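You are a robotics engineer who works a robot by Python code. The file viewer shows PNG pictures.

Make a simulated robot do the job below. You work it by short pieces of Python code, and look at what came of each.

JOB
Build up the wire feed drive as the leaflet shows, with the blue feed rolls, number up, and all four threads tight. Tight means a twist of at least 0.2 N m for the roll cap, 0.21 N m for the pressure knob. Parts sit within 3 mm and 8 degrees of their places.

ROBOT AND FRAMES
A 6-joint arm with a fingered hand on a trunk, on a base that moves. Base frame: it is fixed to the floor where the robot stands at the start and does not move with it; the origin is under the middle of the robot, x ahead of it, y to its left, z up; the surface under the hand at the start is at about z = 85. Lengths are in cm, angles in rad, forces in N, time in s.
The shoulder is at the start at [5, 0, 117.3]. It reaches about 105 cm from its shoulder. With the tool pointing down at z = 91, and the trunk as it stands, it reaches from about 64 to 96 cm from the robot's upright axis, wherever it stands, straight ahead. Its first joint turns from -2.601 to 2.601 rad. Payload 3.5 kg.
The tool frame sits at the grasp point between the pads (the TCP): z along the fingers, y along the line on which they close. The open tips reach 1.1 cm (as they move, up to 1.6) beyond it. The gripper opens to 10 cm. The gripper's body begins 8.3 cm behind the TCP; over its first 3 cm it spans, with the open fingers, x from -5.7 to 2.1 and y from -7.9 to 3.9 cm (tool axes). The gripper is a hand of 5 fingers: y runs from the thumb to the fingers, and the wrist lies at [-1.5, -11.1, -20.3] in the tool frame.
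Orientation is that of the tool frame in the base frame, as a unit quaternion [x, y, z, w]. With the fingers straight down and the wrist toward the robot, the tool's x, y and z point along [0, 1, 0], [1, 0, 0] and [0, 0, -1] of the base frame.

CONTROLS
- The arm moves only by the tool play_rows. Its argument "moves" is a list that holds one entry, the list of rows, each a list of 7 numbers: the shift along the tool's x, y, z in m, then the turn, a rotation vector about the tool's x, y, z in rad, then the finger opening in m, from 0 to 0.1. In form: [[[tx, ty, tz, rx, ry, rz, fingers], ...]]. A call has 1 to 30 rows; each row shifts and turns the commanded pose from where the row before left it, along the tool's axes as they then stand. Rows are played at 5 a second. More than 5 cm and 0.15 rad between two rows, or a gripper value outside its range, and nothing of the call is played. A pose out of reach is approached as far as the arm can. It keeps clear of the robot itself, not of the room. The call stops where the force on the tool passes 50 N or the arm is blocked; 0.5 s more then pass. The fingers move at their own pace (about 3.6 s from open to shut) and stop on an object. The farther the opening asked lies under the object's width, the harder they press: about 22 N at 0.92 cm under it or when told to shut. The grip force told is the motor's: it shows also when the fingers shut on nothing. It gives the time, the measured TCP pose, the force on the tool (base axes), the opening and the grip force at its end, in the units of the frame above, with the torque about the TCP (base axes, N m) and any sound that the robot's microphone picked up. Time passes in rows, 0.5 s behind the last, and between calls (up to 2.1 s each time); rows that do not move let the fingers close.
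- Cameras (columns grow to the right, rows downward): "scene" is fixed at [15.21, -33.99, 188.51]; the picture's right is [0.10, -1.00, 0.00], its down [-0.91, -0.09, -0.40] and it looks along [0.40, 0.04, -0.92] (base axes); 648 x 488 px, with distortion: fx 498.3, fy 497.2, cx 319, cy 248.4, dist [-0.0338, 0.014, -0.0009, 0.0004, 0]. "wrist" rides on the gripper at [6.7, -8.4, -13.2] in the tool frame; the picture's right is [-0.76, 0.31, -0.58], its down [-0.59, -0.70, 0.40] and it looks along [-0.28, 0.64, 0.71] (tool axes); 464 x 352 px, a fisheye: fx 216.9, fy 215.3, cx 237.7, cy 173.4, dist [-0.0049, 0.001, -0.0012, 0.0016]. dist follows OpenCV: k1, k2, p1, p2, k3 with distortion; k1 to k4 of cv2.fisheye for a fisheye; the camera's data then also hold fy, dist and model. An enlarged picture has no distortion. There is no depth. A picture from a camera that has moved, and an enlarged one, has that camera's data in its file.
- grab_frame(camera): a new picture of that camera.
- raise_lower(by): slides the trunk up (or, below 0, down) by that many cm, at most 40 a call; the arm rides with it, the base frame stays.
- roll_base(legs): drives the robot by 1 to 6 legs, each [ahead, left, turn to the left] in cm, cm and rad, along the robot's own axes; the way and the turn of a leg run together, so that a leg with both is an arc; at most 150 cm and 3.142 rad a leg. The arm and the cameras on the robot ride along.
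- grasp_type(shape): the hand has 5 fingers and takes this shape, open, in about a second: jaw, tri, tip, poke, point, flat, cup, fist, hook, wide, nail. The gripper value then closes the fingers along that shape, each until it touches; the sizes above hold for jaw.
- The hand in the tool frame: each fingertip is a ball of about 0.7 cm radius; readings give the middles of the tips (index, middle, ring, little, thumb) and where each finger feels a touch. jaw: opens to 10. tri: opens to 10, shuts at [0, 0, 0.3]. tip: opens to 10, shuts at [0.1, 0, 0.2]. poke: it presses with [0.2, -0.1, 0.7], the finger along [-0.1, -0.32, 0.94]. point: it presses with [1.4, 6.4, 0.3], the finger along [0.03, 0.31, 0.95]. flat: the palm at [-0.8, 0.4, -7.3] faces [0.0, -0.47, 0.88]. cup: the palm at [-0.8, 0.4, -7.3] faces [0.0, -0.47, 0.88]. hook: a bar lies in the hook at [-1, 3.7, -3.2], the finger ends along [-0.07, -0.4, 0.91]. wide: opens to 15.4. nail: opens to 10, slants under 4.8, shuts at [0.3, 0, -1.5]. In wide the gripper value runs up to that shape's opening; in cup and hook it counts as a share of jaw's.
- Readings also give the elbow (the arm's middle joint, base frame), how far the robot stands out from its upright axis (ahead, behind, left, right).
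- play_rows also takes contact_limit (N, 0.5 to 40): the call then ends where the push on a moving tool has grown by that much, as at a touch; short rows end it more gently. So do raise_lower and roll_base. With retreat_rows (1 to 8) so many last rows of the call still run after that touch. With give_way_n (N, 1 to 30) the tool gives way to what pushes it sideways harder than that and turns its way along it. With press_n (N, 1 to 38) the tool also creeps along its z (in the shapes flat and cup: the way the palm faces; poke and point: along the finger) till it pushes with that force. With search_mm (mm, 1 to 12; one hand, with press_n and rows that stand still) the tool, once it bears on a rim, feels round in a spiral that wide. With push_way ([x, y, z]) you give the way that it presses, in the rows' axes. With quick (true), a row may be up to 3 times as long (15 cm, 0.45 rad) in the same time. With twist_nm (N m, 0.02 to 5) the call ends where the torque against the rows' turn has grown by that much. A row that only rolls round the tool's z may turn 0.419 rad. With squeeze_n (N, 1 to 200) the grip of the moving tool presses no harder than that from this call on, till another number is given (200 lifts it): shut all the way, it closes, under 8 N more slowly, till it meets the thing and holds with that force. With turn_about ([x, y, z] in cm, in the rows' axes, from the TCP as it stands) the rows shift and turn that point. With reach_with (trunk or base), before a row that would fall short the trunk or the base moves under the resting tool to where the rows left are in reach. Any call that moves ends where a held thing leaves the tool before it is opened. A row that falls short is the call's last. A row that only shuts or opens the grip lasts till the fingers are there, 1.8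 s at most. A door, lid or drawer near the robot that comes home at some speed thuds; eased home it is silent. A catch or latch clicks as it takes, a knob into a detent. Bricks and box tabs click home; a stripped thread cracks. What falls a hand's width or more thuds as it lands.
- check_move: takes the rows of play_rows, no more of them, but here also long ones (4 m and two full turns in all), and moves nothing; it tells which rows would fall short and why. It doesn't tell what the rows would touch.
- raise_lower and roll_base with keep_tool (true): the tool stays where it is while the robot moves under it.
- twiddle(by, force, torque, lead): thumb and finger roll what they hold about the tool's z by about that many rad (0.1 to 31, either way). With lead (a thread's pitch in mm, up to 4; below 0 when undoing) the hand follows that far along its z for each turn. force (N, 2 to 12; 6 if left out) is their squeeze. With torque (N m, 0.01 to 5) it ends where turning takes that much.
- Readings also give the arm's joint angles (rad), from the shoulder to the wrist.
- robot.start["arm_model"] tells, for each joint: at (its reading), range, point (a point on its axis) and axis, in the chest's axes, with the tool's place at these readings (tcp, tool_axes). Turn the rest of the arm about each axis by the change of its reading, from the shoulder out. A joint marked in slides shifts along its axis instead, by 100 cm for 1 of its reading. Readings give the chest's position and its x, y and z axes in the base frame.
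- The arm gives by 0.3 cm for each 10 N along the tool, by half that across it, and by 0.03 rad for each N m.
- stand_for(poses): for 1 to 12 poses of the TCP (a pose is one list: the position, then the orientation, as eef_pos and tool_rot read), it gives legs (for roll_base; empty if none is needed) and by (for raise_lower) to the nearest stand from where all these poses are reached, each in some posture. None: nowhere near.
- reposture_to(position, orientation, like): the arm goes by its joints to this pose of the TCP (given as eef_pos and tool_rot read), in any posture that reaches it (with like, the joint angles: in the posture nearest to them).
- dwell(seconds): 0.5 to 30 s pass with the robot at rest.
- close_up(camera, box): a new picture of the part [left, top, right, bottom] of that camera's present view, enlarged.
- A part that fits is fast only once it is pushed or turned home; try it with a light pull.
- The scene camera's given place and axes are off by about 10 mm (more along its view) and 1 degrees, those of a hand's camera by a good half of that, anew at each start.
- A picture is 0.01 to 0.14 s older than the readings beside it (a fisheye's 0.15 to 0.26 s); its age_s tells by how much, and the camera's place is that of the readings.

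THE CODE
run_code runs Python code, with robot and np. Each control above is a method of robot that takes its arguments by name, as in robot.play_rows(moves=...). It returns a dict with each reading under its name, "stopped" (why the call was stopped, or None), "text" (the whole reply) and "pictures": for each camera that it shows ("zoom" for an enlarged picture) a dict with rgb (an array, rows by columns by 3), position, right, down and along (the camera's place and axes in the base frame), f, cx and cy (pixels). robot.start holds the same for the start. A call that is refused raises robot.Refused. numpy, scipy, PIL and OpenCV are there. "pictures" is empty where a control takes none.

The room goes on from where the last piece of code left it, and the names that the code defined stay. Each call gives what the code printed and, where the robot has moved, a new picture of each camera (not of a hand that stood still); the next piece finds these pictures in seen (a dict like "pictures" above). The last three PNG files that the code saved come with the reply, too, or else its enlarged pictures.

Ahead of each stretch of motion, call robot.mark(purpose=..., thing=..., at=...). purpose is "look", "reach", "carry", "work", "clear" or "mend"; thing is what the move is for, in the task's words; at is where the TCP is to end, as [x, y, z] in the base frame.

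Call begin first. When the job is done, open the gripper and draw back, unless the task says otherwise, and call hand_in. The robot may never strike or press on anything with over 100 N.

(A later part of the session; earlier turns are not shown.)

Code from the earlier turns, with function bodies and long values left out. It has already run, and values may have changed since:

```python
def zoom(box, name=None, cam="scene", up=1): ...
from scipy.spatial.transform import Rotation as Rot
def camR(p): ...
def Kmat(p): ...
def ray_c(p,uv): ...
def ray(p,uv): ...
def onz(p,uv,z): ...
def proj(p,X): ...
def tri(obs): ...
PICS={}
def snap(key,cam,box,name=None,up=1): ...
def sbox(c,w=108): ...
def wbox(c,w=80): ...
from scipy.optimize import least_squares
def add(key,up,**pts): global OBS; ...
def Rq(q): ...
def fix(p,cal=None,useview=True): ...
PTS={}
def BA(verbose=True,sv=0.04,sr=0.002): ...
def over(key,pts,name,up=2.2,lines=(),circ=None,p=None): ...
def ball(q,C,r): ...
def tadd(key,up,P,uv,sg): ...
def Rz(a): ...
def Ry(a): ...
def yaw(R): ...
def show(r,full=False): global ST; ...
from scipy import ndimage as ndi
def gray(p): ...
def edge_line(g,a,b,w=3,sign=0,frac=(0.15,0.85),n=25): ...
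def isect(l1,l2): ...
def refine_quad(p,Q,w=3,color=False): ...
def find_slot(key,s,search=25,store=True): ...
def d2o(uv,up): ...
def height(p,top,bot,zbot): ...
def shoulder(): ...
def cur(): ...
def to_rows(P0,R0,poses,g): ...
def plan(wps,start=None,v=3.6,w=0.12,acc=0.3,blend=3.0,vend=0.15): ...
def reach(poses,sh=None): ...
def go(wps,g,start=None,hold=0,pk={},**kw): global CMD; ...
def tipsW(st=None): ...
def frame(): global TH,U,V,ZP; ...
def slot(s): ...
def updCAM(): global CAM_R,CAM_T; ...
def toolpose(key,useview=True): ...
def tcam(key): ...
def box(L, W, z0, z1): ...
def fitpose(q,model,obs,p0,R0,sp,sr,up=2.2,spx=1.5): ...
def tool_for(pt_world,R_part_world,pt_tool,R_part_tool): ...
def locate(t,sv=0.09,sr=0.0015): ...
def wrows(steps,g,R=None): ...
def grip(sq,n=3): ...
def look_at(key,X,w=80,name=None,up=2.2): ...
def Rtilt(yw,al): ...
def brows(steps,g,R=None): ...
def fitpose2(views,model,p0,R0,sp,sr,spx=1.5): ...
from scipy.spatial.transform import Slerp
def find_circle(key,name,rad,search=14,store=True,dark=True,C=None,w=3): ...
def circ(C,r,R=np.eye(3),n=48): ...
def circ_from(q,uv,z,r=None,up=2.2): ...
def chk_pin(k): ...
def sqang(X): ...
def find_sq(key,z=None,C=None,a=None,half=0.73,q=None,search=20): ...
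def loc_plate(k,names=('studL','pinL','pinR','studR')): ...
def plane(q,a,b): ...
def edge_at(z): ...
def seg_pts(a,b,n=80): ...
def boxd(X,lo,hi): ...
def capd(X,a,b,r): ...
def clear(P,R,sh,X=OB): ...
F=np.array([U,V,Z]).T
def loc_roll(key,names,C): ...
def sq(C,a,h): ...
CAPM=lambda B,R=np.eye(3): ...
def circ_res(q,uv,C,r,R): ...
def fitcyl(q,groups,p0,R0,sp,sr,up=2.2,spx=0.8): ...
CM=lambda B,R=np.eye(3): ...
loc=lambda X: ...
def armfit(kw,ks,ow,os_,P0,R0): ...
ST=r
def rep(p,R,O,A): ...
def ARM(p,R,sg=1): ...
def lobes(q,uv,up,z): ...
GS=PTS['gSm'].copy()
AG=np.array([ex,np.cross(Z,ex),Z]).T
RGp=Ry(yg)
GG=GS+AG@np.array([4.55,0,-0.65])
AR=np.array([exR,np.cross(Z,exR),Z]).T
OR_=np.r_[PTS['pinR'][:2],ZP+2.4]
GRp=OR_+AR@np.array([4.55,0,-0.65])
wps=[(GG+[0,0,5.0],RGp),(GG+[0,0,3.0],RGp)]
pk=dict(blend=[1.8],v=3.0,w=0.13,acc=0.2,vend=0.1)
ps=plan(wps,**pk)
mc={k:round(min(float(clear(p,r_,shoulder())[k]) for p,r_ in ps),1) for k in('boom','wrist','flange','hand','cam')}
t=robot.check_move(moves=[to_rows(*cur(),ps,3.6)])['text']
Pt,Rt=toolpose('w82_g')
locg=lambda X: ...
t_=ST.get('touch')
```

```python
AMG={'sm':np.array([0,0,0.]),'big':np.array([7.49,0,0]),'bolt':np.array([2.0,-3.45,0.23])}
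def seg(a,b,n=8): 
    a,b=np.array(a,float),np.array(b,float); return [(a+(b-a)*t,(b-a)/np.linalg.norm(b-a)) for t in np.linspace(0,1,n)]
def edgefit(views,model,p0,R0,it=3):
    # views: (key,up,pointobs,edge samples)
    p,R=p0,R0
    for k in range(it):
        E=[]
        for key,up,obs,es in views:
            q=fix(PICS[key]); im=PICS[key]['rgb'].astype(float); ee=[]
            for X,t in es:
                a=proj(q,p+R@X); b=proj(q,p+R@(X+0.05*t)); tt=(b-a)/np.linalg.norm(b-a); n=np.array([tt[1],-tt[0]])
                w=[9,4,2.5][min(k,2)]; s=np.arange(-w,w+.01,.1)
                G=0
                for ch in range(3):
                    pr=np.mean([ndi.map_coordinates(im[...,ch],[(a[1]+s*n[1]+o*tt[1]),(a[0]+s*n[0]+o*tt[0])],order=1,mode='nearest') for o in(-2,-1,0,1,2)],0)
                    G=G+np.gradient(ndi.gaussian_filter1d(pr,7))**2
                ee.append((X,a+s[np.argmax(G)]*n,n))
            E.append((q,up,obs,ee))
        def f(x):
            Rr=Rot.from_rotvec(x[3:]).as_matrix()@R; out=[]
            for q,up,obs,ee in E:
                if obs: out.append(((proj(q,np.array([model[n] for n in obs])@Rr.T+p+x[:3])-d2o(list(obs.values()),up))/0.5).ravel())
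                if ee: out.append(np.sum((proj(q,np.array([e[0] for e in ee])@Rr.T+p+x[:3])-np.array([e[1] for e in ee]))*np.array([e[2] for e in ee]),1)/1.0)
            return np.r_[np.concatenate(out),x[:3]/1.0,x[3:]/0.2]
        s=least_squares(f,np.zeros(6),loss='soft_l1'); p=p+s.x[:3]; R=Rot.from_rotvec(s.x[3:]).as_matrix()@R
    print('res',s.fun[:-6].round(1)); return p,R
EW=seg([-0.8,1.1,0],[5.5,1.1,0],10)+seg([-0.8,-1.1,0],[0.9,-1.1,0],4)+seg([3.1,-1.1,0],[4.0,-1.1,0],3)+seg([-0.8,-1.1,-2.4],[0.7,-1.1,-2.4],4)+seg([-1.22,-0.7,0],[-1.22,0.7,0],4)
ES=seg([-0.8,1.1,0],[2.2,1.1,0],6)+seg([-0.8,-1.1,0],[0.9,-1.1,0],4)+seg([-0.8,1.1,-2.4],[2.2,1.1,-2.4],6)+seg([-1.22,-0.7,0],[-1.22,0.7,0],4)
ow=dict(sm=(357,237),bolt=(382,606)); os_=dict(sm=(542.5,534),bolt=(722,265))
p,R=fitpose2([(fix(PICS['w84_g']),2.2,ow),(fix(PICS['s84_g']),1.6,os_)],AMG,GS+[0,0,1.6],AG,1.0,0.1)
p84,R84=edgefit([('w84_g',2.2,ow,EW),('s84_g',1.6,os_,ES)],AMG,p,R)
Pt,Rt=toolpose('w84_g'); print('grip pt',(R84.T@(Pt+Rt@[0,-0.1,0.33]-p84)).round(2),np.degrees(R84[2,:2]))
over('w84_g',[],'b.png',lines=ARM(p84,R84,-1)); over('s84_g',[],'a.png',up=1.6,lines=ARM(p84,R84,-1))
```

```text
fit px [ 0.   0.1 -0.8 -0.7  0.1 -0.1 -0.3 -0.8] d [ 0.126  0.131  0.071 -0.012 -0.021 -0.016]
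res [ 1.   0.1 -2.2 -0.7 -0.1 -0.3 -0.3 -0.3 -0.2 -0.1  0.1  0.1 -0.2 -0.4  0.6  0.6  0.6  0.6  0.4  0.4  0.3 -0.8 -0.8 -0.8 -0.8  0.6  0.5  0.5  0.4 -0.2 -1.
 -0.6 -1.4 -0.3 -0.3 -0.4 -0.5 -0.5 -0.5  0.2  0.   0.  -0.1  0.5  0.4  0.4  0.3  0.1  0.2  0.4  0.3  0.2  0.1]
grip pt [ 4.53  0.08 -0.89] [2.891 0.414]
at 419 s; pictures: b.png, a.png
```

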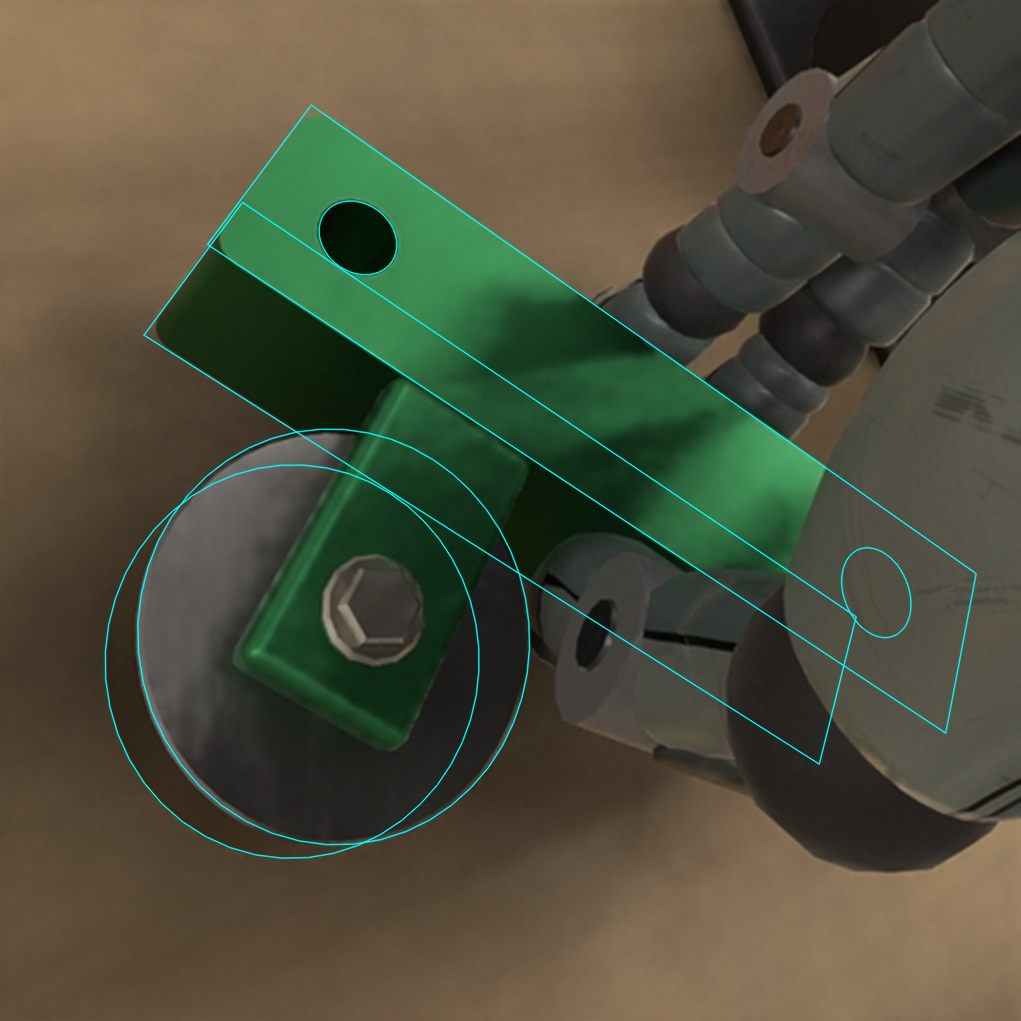

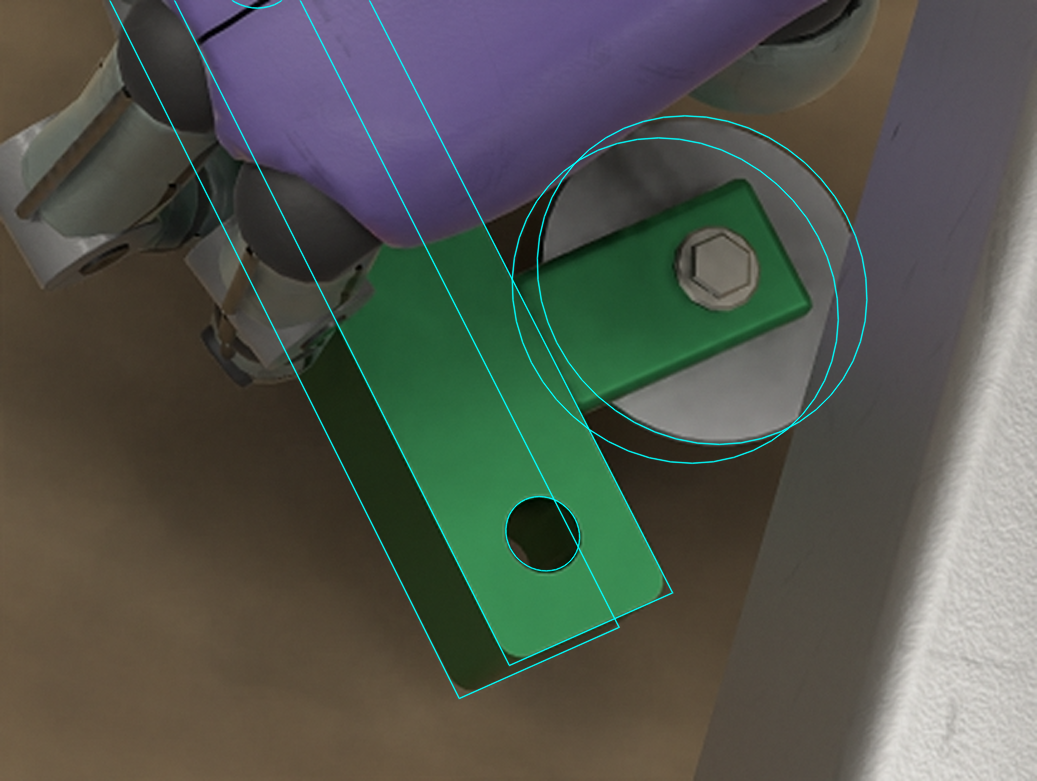

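```python
pT=Rt.T@(p84-Pt); RT=Rt.T@R84
Ph,Rh=tool_for(OR_+[0,0,3.45+1.0],AR,pT,RT)
P,R=cur()
sl=Slerp([0,1],Rot.from_matrix([R,Rh]))
wps=[(P+F@[-0.5,1.5,10.3],sl(0.5).as_matrix()),(Ph+[0,0,1.6],Rh),(Ph,Rh)]
pk=dict(blend=[5,1.4],v=2.2,w=0.1,acc=0.15,vend=0.1)
ps=plan(wps,**pk); mc={k:round(min(float(clear(p,r_,shoulder())[k]) for p,r_ in ps),1) for k in('boom','wrist','flange','hand','cam')}; print(mc,reach(ps))
cn=np.array([[-1.2,1.1,-2.4],[-1.2,-1.1,-2.4],[8.9,1.1,-2.4],[8.9,-1.1,-2.4],[2,-5.45,-1.8],[0,-3.45,-1.8]])
ok=True
for p,r_ in ps:
    W_=((cn@RT.T+pT)@r_.T+p)@F
    if ((W_[:,1]>-32)&(W_[:,2]<95.8)).any(): ok=False; print('low',W_.round(1))
t=robot.check_move(moves=[to_rows(*cur(),ps[1::2],0)])['text']; print(t,ok)
if ok and t.startswith('every row') and min(mc.values())>3:
    r=go(wps,0.0,hold=2,pk=pk)
    look_at('w85_g',cur()[0]+AR@[-1.5,-1,0],140,'b.png')
    look_at('w85_pinL',PTS['pinL'],50); over('w85_pinL',[PTS['pinL']],'c.png',lines=[circ(PTS['pinL'],0.25)])
    snap('s85_g','scene',sbox((345,288),80),'a.png',up=1.6)
```

```text
{'boom': 20.8, 'wrist': 9.0, 'flange': 9.5, 'hand': 3.9, 'cam': 15.6} n=31 wrist dist 58.6..77.4 (48..81) bend 0.91..1.90
every row is in reach
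fingertips at the last pose, as now bent (base frame): [[49.5, -37.4, 97.8], [48.9, -39.1, 97.7], [45.2, -40.0, 103.4], [45.2, -40.9, 104.3], [46.1, -37.5, 97.8]] True
n=33 wrist dist 58.6..77.4 (48..81) bend 0.91..1.90
time_s: 426.4
eef_pos: [47.86, -37.87, 97.91]
tool_rot: [0.787, 0.616, 0.02, -0.015]
wrist_force: [-0.4, -0.2, -3.6]
mean force: [0.35, -0.17, -2.86]
wrist_torque: [-0.02, 0.0, 0.01]
grip_width: 1.72
grip_force: 12.5
fingertips: [[0.88, 1.43, 0.45], [-0.93, 1.4, 0.45], [-2.33, -1.91, -5.51], [-3.2, -1.75, -6.32], [0.03, -1.85, 0.28]]
touch: [[0.86, 1.04, 0.32], [-0.84, 0.95, 0.42], -, -, [0.06, -1.19, 0.29]]
joint angles: [0.25, 1.539, 0.0, 0.11, -0.154, -0.904, 0.337]
joints allow a turn about the tool's z of: [1.92, -2.443]
robot x, y, heading: [-27.24, -40.25, 0.277]
chest position: [-27.51, -40.41, 120.0]
err [-0.127  0.031  0.101] [-0.003 -0.002  0.001]
at 426 s; pictures: scene, wrist, b.png, c.png, a.png
```

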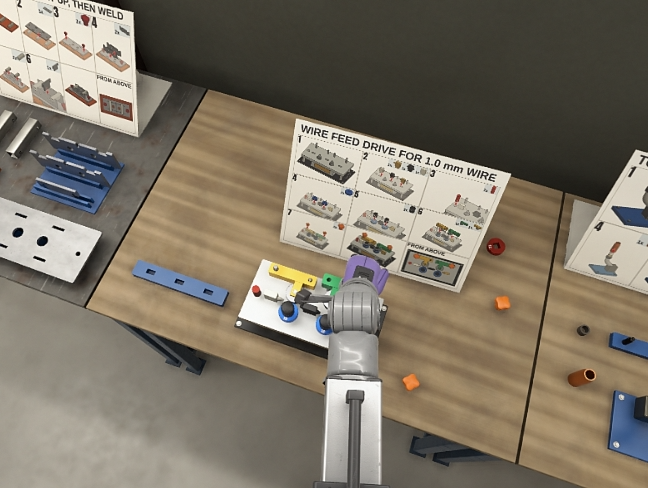

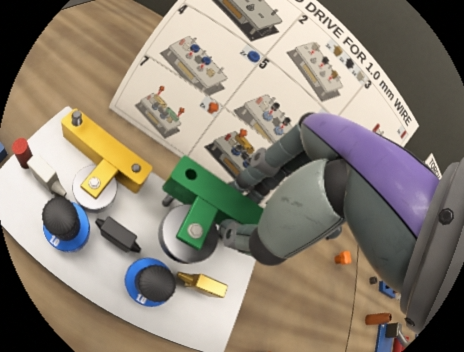

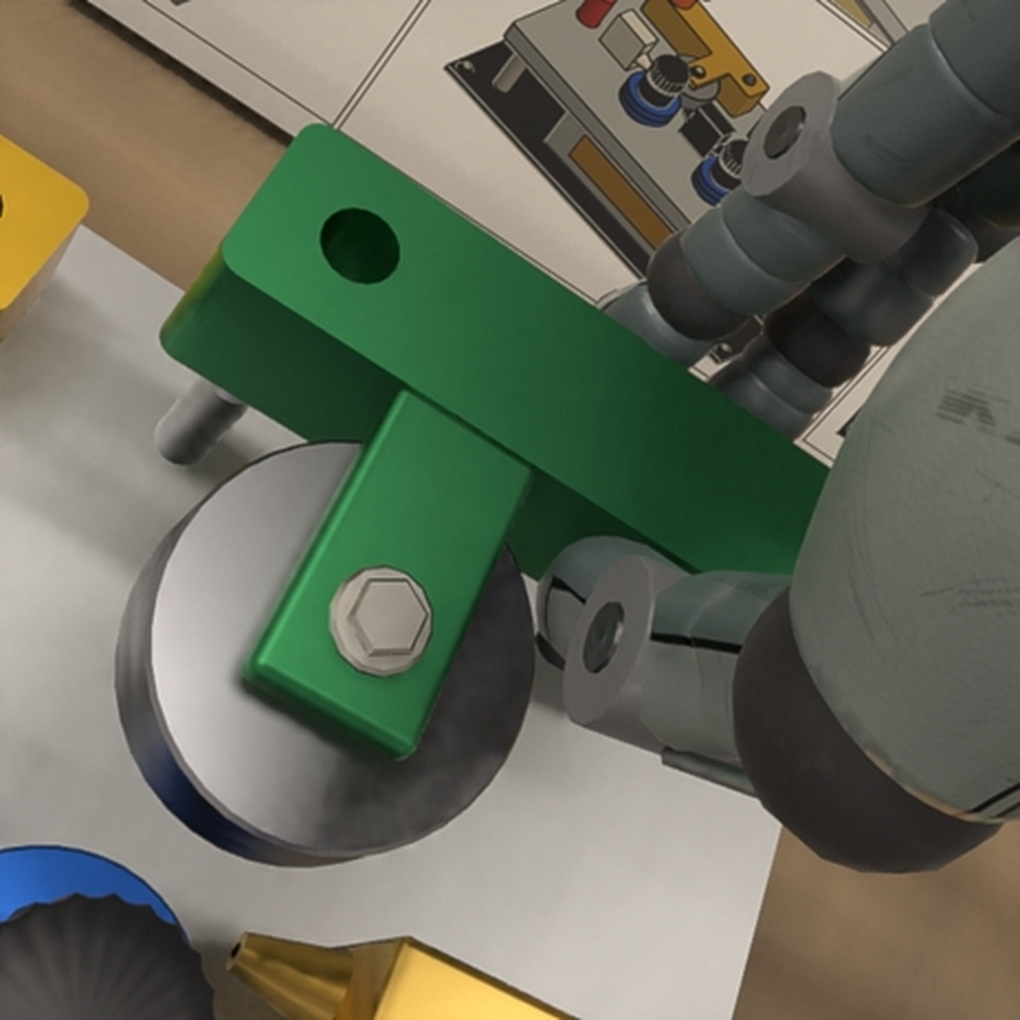

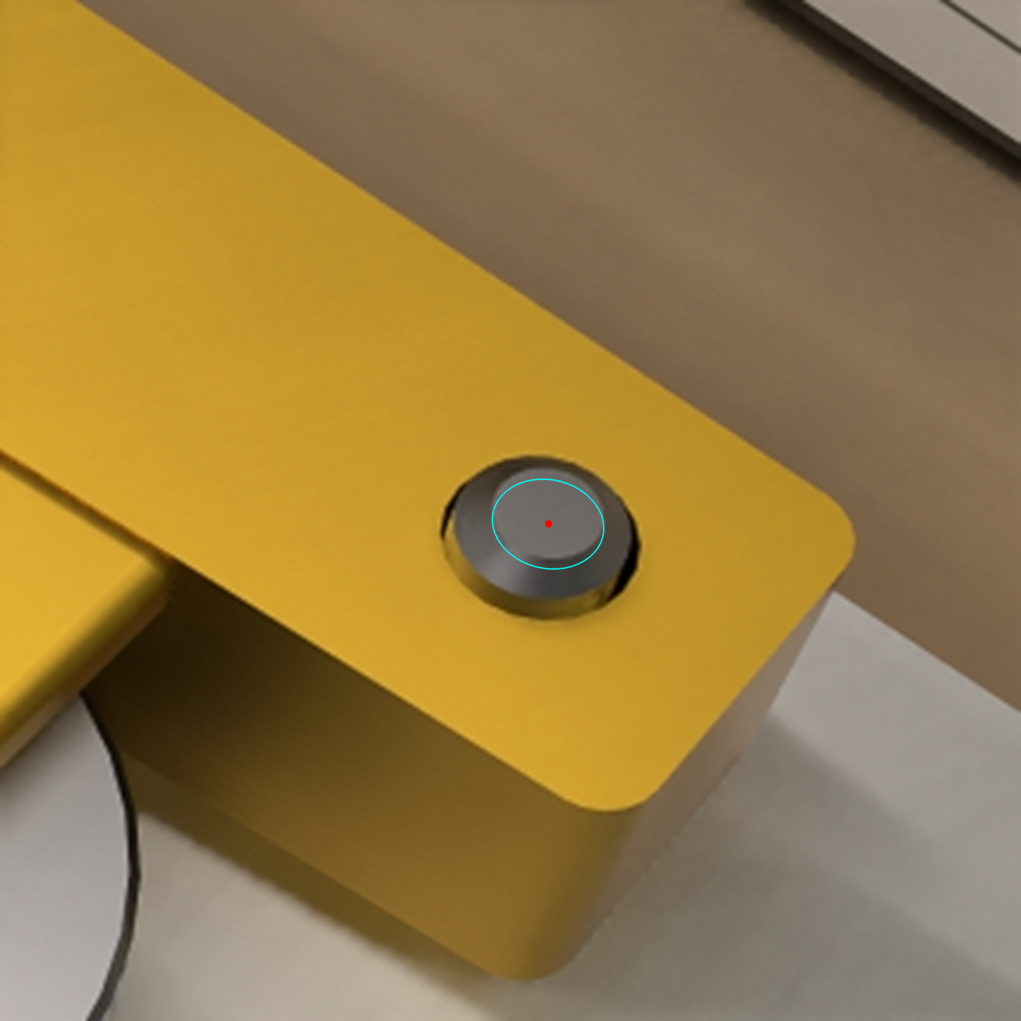

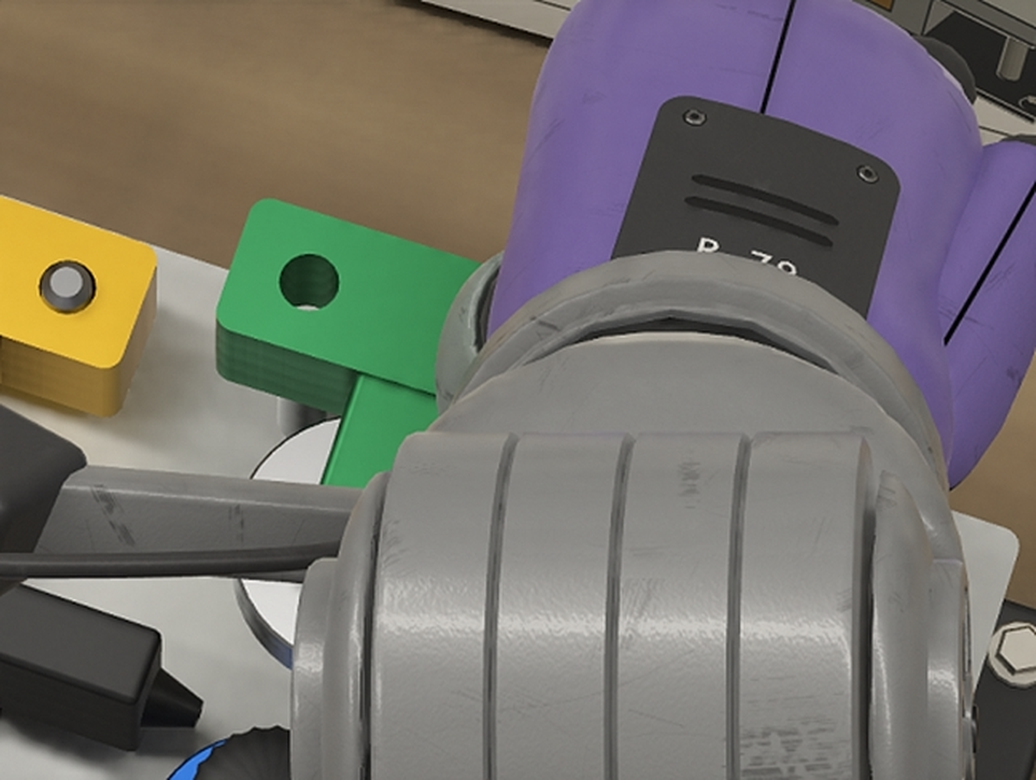

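```python
PTS['pinRb']=np.r_[PTS['pinR'][:2],ZP]
def gloc(k):
    look_at(k+'_pinL',PTS['pinL'],50); find_circle(k+'_pinL','pinL',0.25,14,dark=False,w=2)
    look_at(k+'_studL',PTS['studL'],50); find_circle(k+'_studL','studL',0.4,14,dark=False,w=2)
    locate(ST['time_s'])
gloc('w85')
ES2=seg([-0.8,1.1,0],[2.0,1.1,0],8)+seg([-0.8,-1.1,0],[0.9,-1.1,0],4)+seg([-0.8,-1.1,-2.4],[0.8,-1.1,-2.4],4)+seg([-1.2,-0.7,0],[-1.2,0.7,0],4)
ow=dict(sm=(360,245),bolt=(389,616)); os_=dict(sm=(309,282))
Pt,Rt=toolpose('w85_g')
p85,R85=edgefit([('w85_g',2.2,ow,EW),('s85_g',1.6,os_,ES2)],AMG,Pt+Rt@pT,Rt@RT,it=4)
rep(p85,R85,OR_,AR)
over('w85_g',[],'b.png',lines=ARM(p85,R85,-1)+[circ(PTS['pinRb'],0.4)]); over('s85_g',[PTS['pinL']],'a.png',up=1.6,lines=ARM(p85,R85,-1))
over('w85_studL',[PTS['studL']],'c.png',lines=[circ(PTS['studL'],0.4)])
```

```text
w85_pinL pinL score 32 shift [-0.11 -4.81] dr 0.1
w85_studL studL score 18 shift [-0.427 -3.576] dr -1.2
view 426.4 [-0.035 -0.02  -0.033 -0.     0.     0.   ] cost 0.2 2
res [ 0.8  0.5 -0.3  0.2 -0.7 -1.1 -1.5  0.4  0.3  0.  -0.3  0.  -0.3 -0.5  0.5  0.5  0.4  0.5  0.5  0.4  0.5  0.2  0.3  0.3  0.2 -0.1  0.1  0.4  0.8 -0.1  0.1
 -0.3 -0.3 -0.3 -0.2 -0.1 -0.  -0.  -0.  -0.   0.1  0.   0.1  0.  -0.1  0.4 -0.  -0.1 -0.   0.   0.1]
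sm bottom [-0.147 -0.018  4.446] big bottom [ 0.048 -0.005  4.366] rot deg [ 0.62 -1.09  1.48]
at 426 s; pictures: b.png, a.png, c.png
```

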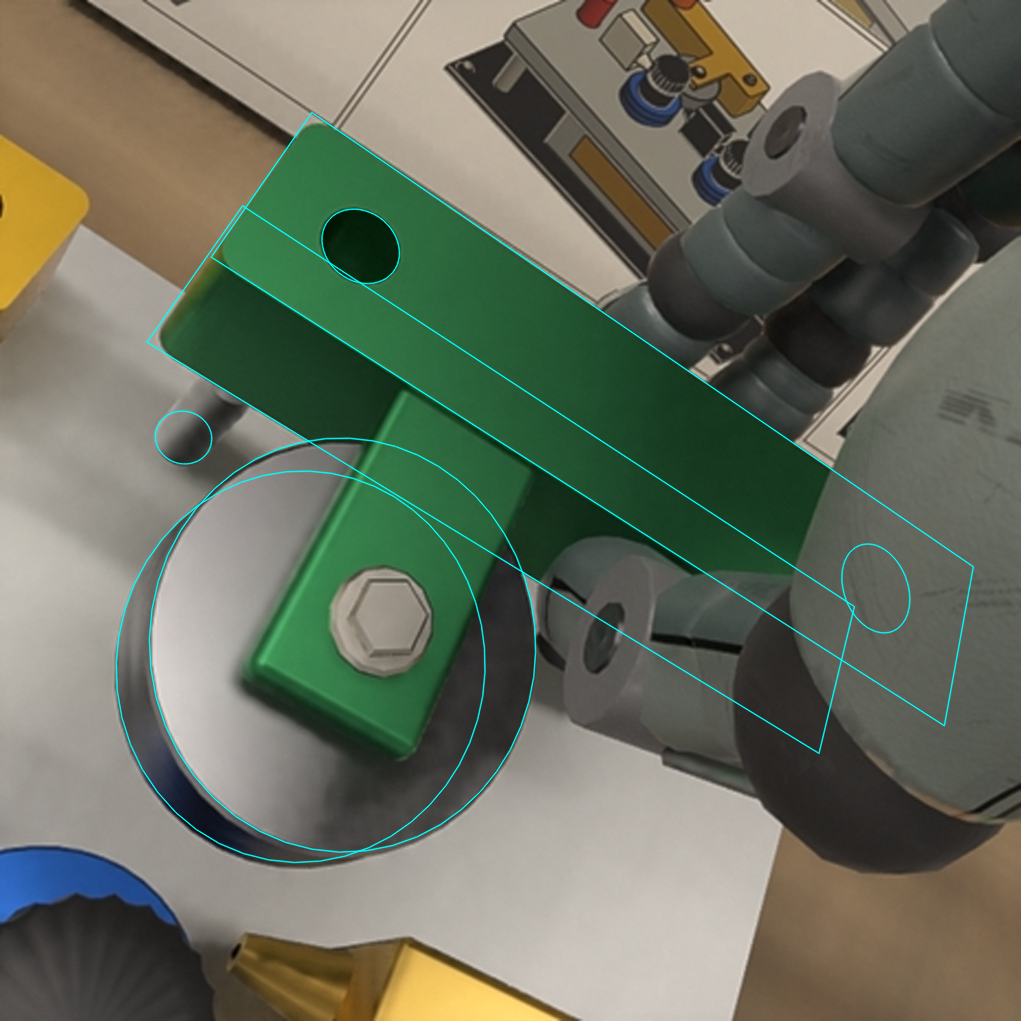

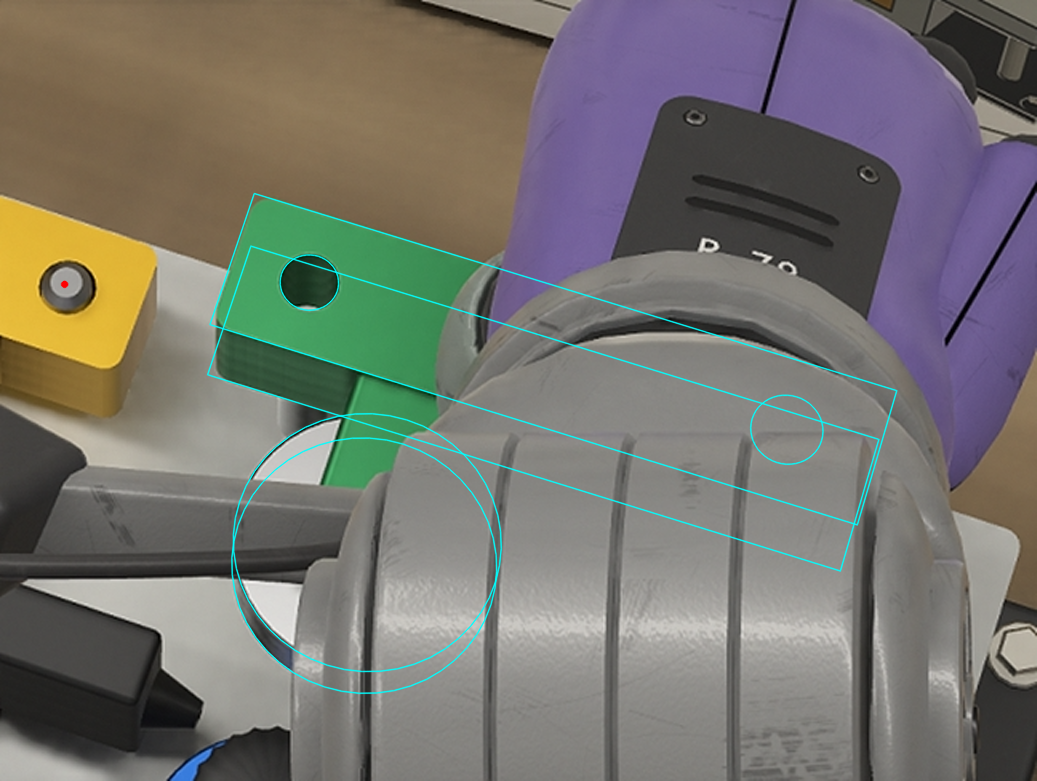

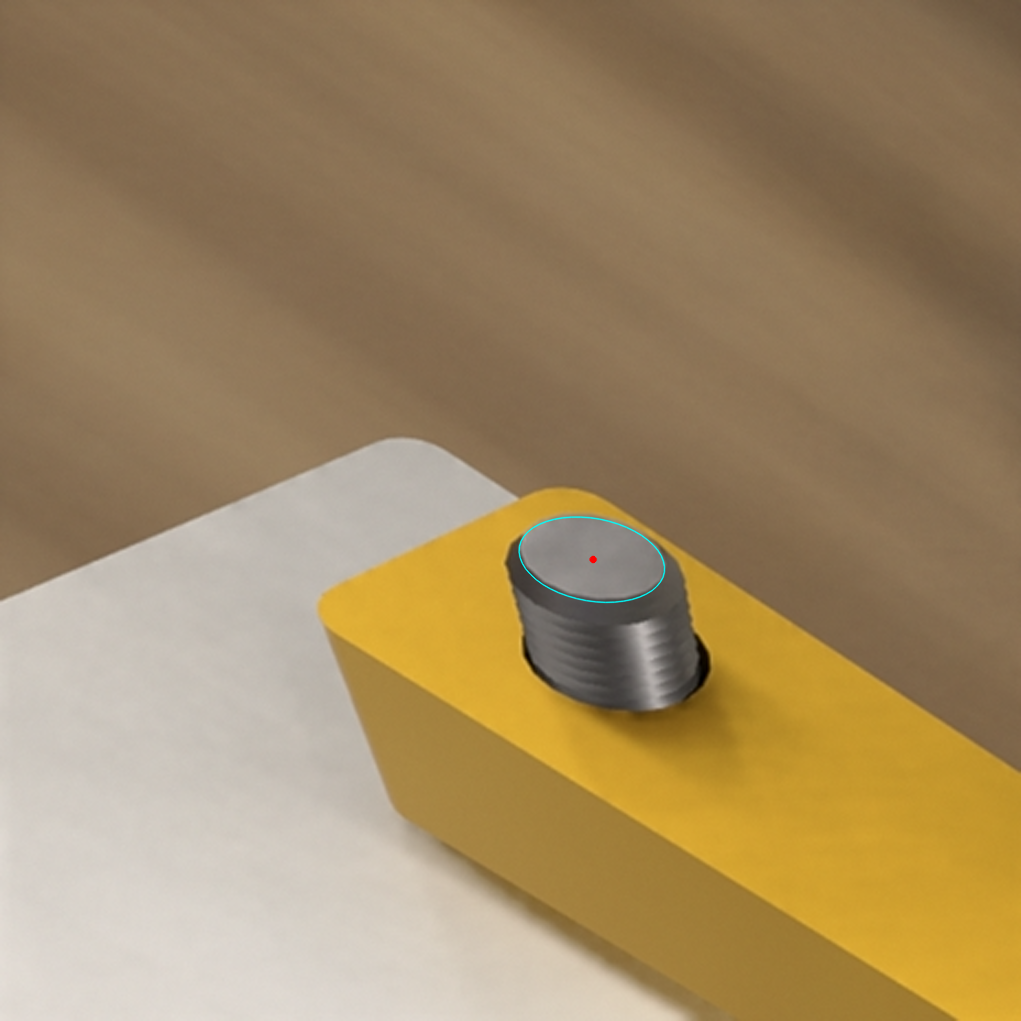

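```python
pT=Rt.T@(p85-Pt); RT=Rt.T@R85
Pn,Rn=tool_for(OR_+[0,0,3.45+0.2],AR,pT,RT)
r=go([(Pn+[0,0,0.25],Rn),(Pn,Rn)],0.0,start=(Pt,Rt),hold=2,pk=dict(v=0.3,w=0.015,acc=0.3,vend=0.2,blend=0.2))
def arc(C,r_,a0,a1,n): return [(np.array(C)+r_*np.array([np.cos(a),np.sin(a),0]),np.array([-np.sin(a),np.cos(a),0])) for a in np.radians(np.linspace(a0,a1,n))]
EWa=EW+arc([0,0,0],0.44,0,330,12)+arc([2,-3.45,-0.6],1.98,170,340,10); ESa=ES2+arc([0,0,0],0.44,0,330,12)
def gmeas(n):
    gloc('w%d'%n); kw,ks='w%d_g'%n,'s%d_g'%n
    look_at(kw,cur()[0]+AR@[-1.5,-1,0],140); snap(ks,'scene',sbox((333,286),60))
    Pt,Rt=toolpose(kw)
    p,R=edgefit([(kw,2.2,{},EWa),(ks,1.6,{},ESa)],AMG,Pt+Rt@pT,Rt@RT,it=4); rep(p,R,OR_,AR)
    over(kw,[],'b.png',lines=ARM(p,R,-1)+[circ(PTS['pinRb'],0.4)]); over(ks,[PTS['pinL']],'a.png',up=1.6,lines=ARM(p,R,-1))
    return p,R,Pt,Rt
p86,R86,Pt,Rt=gmeas(86)
```

```text
n=8 wrist dist 59.2..59.7 (48..81) bend 0.91..0.92
time_s: 428.1
eef_pos: [47.86, -37.94, 97.22]
tool_rot: [0.795, 0.607, 0.009, -0.019]
wrist_force: [-0.3, -0.6, -3.4]
mean force: [0.52, -0.02, -3.14]
wrist_torque: [-0.04, 0.0, -0.02]
grip_width: 1.72
grip_force: 12.1
fingertips: [[0.88, 1.43, 0.45], [-0.93, 1.4, 0.45], [-2.33, -1.91, -5.51], [-3.2, -1.75, -6.32], [0.03, -1.85, 0.28]]
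touch: [[0.9, 1.05, 0.44], [-0.88, 1.04, 0.41], -, -, [0.04, -1.19, 0.28]]
joint angles: [0.244, 1.532, 0.0, 0.115, -0.178, -0.927, 0.37]
joints allow a turn about the tool's z of: [1.92, -2.443]
robot x, y, heading: [-27.24, -40.25, 0.277]
chest position: [-27.51, -40.41, 120.0]
err [-0.064 -0.073  0.094] [-0.001  0.002  0.003]
w86_pinL pinL score 33 shift [-0.635  7.451] dr 0.1
w86_studL studL score 20 shift [0.817 5.103] dr -1.0
view 428.1 [ 0.051  0.023  0.055  0.    -0.     0.   ] cost 0.4 2
res [-1.4 -1.7  0.3  0.1 -0.   0.4 -0.   0.1 -0.2 -0.2  1.1  1.1  1.   1.   0.9  0.8  0.8  0.9  1.   0.9  0.9 -0.2  0.1  0.3  0.6  0.2  0.  -0.2 -0.3 -0.2  0.1
  0.6  1.1  1.   0.9  0.7  0.4 -0.6 -0.2 -0.   0.   0.1  0.1  0.2  1.7  1.9  1.8 -0.6 -0.7 -0.7 -0.5 -0.6 -0.6 -0.5 -0.5 -0.6 -0.5 -0.4 -0.3 -0.4 -0.3 -0.3
  0.2 -0.7 -0.4 -0.2 -0.   0.3  0.7  0.9  1.1  1.   1.   0.8  0.5  0.2 -0.1 -0.2 -0.2]
sm bottom [-0.113 -0.02   3.691] big bottom [-0.081 -0.01   3.646] rot deg [0.34 0.06 0.25]
at 428 s; pictures: scene, wrist, b.png, a.png
```

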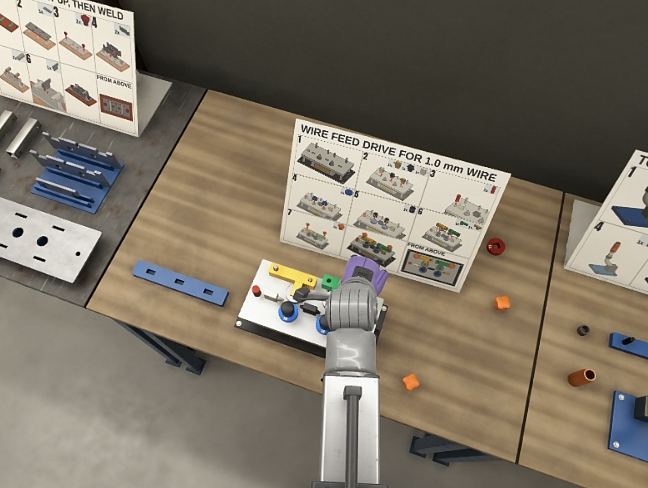

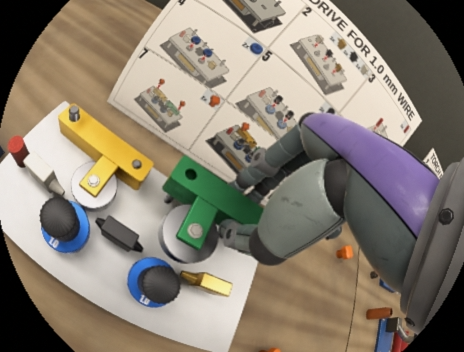

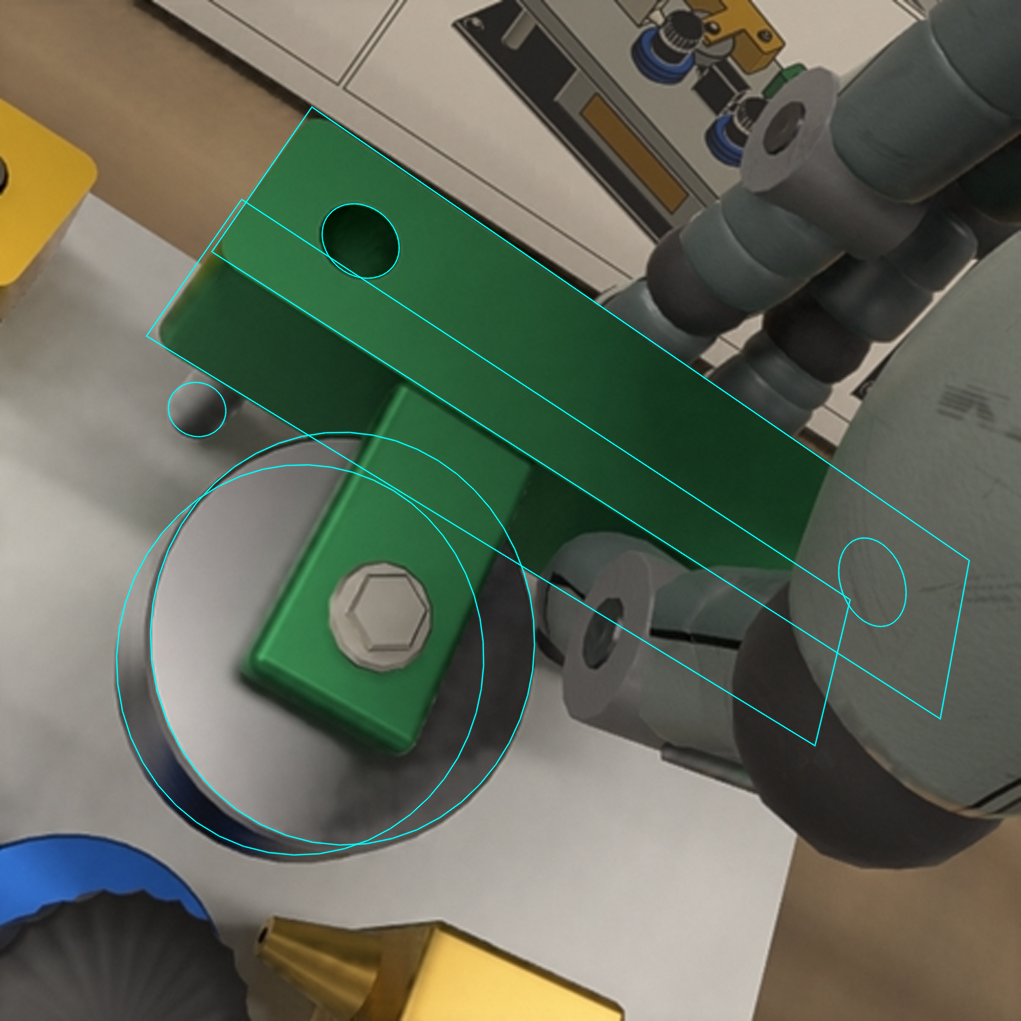

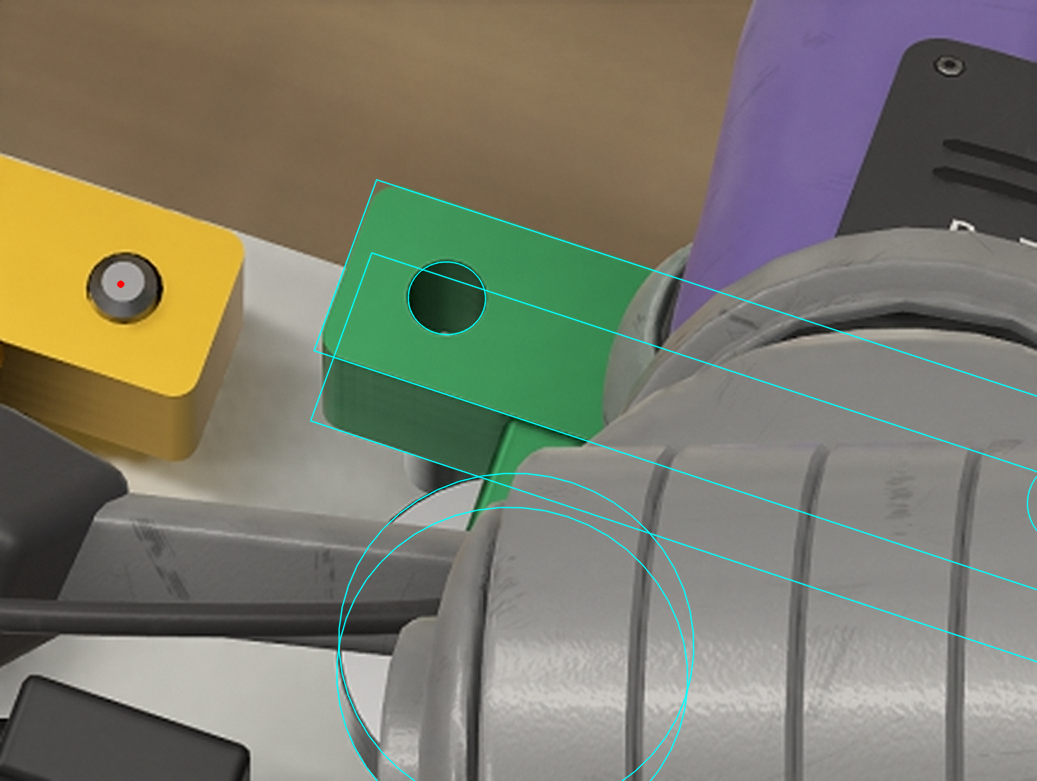

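```python
steps=[[0.05,0.005,0],[0.045,0.005,-0.03]]+[[0,0,-0.11]]*12+[[0,0,-0.17]]*14
z0=cur()[0][2]
r=show(robot.play_rows(moves=[wrows(steps,0.0)],contact_limit=4.5)); print('went',z0-cur()[0][2])
p87,R87,Pt,Rt=gmeas(87)
```

```text
time_s: 432.7
eef_pos: [47.98, -37.89, 95.13]
tool_rot: [0.794, 0.607, 0.007, -0.019]
wrist_force: [0.9, 1.7, -1.7]
wrist_torque: [-0.04, -0.02, 0.03]
grip_width: 1.78
grip_force: 12.2
fingertips: [[0.78, 1.47, 0.42], [-0.85, 1.54, 0.29], [-2.33, -1.91, -5.51], [-3.2, -1.75, -6.32], [-0.1, -1.7, 0.31]]
touch: [[0.82, 1.0, 0.45], [-0.78, 0.93, 0.36], -, -, [-0.03, -1.21, 0.12]]
joint angles: [0.243, 1.499, 0.0, 0.117, -0.183, -0.894, 0.379]
joints allow a turn about the tool's z of: [2.094, -2.618]
robot x, y, heading: [-27.24, -40.24, 0.277]
chest position: [-27.51, -40.39, 119.99]
stopped in row 21: the force on the tool changed by as much as was asked; the commanded pose now lies on the row's line, as far along as the tool got
went 2.0900000000000034
w87_pinL pinL score 25 shift [13.307  0.917] dr -0.2
w87_studL studL score 22 shift [11.353  1.086] dr -0.3
view 432.7 [-0.043  0.107 -0.005 -0.     0.     0.001] cost 1.2 2
res [ 0.3  0.2  0.2  0.2  0.1  0.1 -0.1 -0.2 -0.1 -0.2  0.8  0.8  0.8  0.9  0.8  0.8  0.9  0.6  0.6  0.6  0.7  0.1  0.3  0.4  0.6  0.1  0.1 -0.  -0.   0.1  0.2
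  0.6  0.8  0.6 -1.3  0.4  0.3 -0.5 -0.2  0.   0.1  0.2  0.3  0.1  0.2  1.8  1.7 -0.6 -0.6 -0.5 -0.5 -0.5 -0.4 -0.4 -0.3 -0.4 -0.3 -0.3 -0.3 -0.3 -0.2 -0.1
  0.  -0.6 -0.3 -0.2  0.   0.3  0.4  0.8  1.1  0.9  0.9  0.7  0.5  0.2  0.1 -0.  -0.1]
sm bottom [ 0.034 -0.055  1.29 ] big bottom [ 0.066 -0.023  1.871] rot deg [-4.46 -0.5   0.26]
at 433 s; pictures: scene, wrist, b.png, a.png
```

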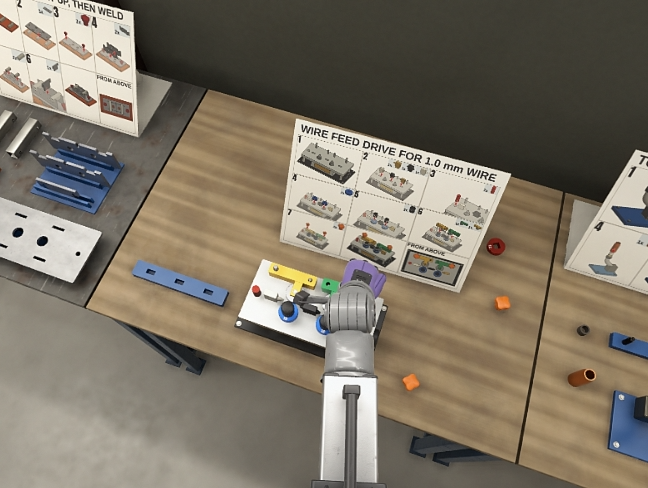

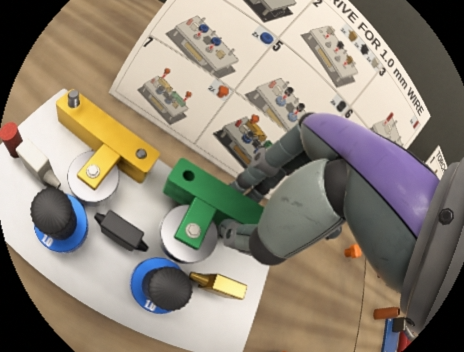

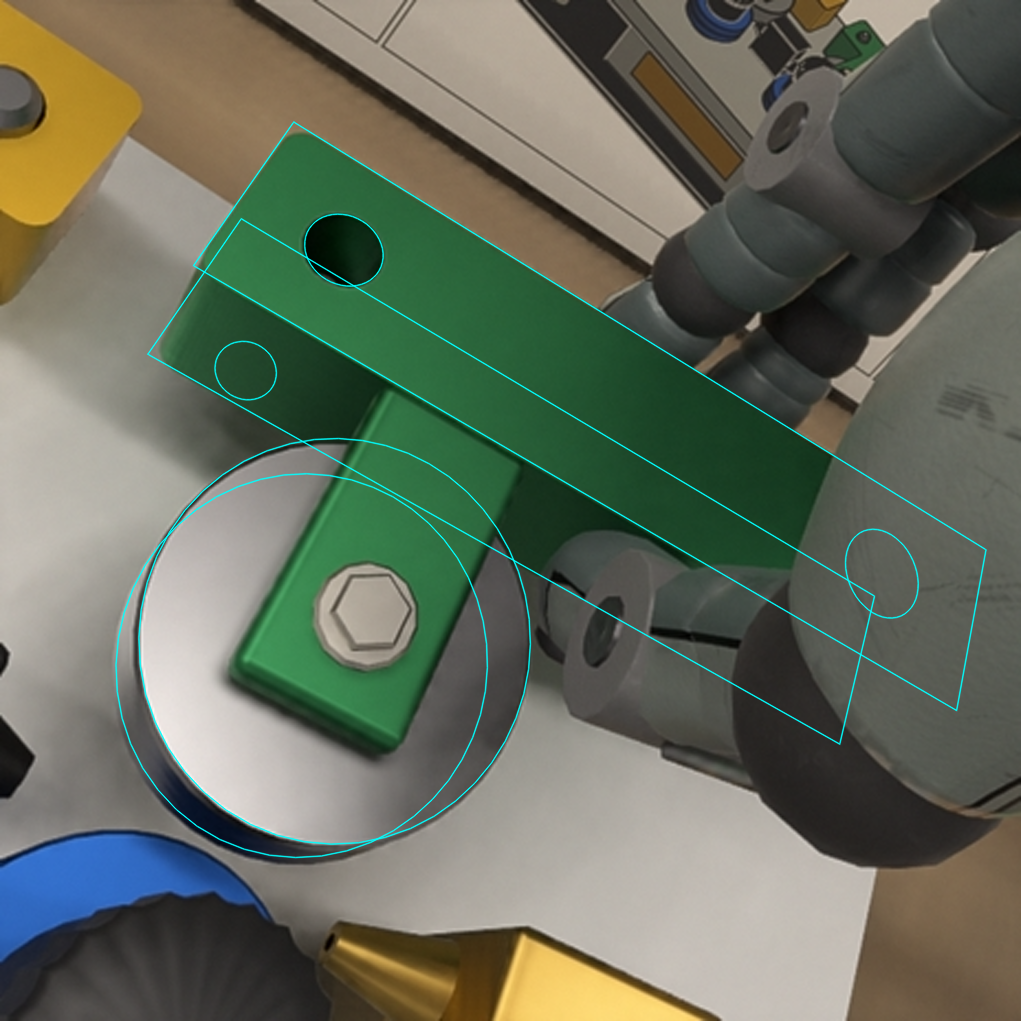

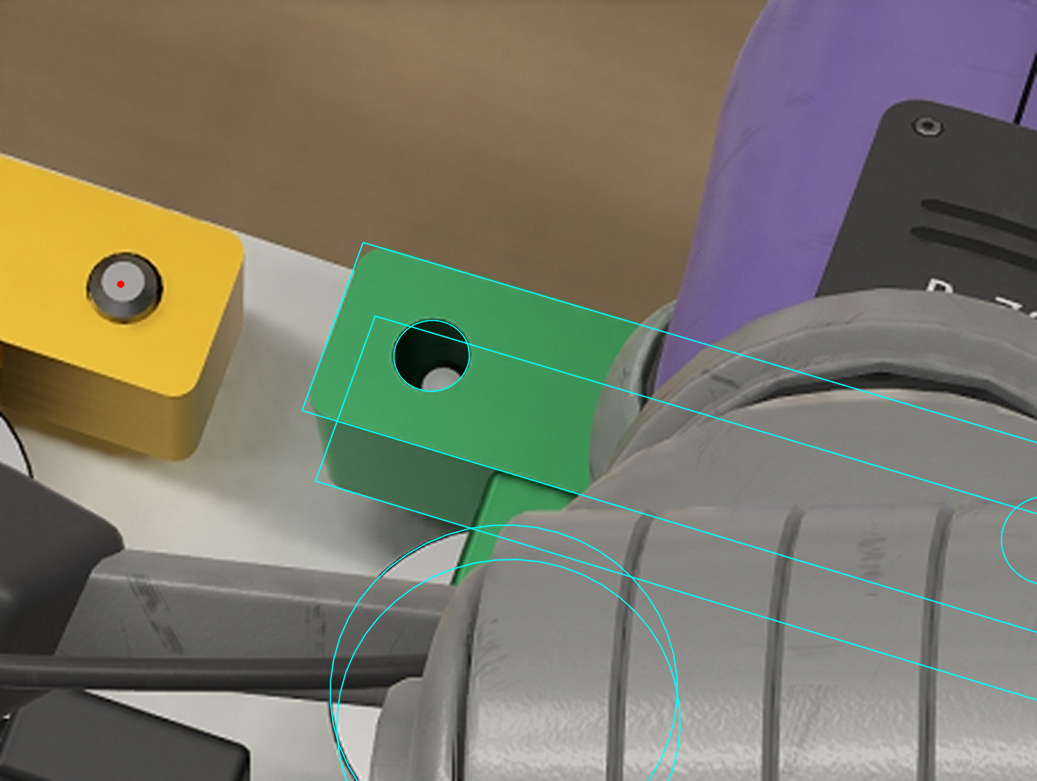

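```python
rv=F.T@Rot.from_matrix(AR@R87.T).as_rotvec(); rv=F@(rv*[1.0,0.5,0])
piv=p87+R87@[4.8,0,-1.7]
h=piv[2]-(ZP+0.7); print('h',h)
ps=[]
for f_,dz in((0.2,0.0),(0.45,0.0),(0.7,0.03),(0.9,0.08),(1,0.18)):
    D=Rot.from_rotvec(rv*f_).as_matrix(); ps.append((piv+D@(Pt-piv)+F@[0.0,0.05,0]*f_-[0,0,dz],D@Rt))
n=int((h-0.18+0.1)/0.15+0.5)
ps+=[(ps[4][0]-[0,0,(h-0.18+0.1)*(i+1)/n],ps[4][1]) for i in range(n)]
pT=Rt.T@(p87-Pt); RT=Rt.T@R87
z0=cur()[0][2]
r=show(robot.play_rows(moves=[to_rows(Pt,Rt,ps,0.0)],contact_limit=6.0)); print('went',z0-cur()[0][2],h)
p88,R88,Pt,Rt=gmeas(88)
```

```text
h 1.6608445130177358
time_s: 436.4
eef_pos: [47.87, -37.91, 93.33]
tool_rot: [0.794, 0.605, 0.04, -0.044]
wrist_force: [2.0, -0.4, -2.3]
wrist_torque: [-0.08, -0.02, -0.01]
grip_width: 1.77
grip_force: 12.3
fingertips: [[0.78, 1.47, 0.42], [-0.85, 1.54, 0.29], [-2.33, -1.91, -5.51], [-3.2, -1.75, -6.32], [-0.1, -1.7, 0.31]]
touch: [[0.79, 0.95, 0.34], [-0.8, 0.98, 0.31], -, -, [-0.01, -1.21, 0.15]]
joint angles: [0.269, 1.466, 0.0, 0.115, -0.089, -0.836, 0.351]
joints allow a turn about the tool's z of: [2.094, -2.618]
robot x, y, heading: [-27.24, -40.25, 0.277]
chest position: [-27.5, -40.42, 120.0]
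went 1.7999999999999972 1.6608445130177358
w88_pinL pinL score 5 shift [14.998 14.98 ] dr -0.1
w88_studL studL score 22 shift [14.402 11.789] dr -0.7
view 436.4 [ 0.013  0.149  0.119  0.    -0.     0.   ] cost 2.2 2
res [ 0.2  0.   0.   0.1 -0.  -0.  -0.1 -0.1 -0.3 -0.2  0.4  0.4  0.4  0.6  0.7  0.7  0.7  0.2 -0.   0.   0.   0.2  0.5  0.7  0.9  0.5  1.5  0.4  0.4  0.9  0.5
  0.4  0.6  0.3  0.2  0.1  0.2 -0.   0.2  0.2 -0.1 -0.5 -0.8 -1.  -1.1  1.3  1.1 -0.5 -0.4 -0.3 -0.1  0.   0.1  0.2  0.3 -0.3 -0.2  0.   0.1 -0.5  1.6 -0.3
 -0.  -0.6 -0.3 -0.2  0.3  0.4  1.6 -1.6 -1.1  1.2  0.8  0.8  0.5  0.3  0.3  0.1  0.1]
sm bottom [-0.021  0.005 -0.037] big bottom [0.048 0.015 0.023] rot deg [-0.46 -0.22  0.53]
at 436 s; pictures: scene, wrist, b.png, a.png
```

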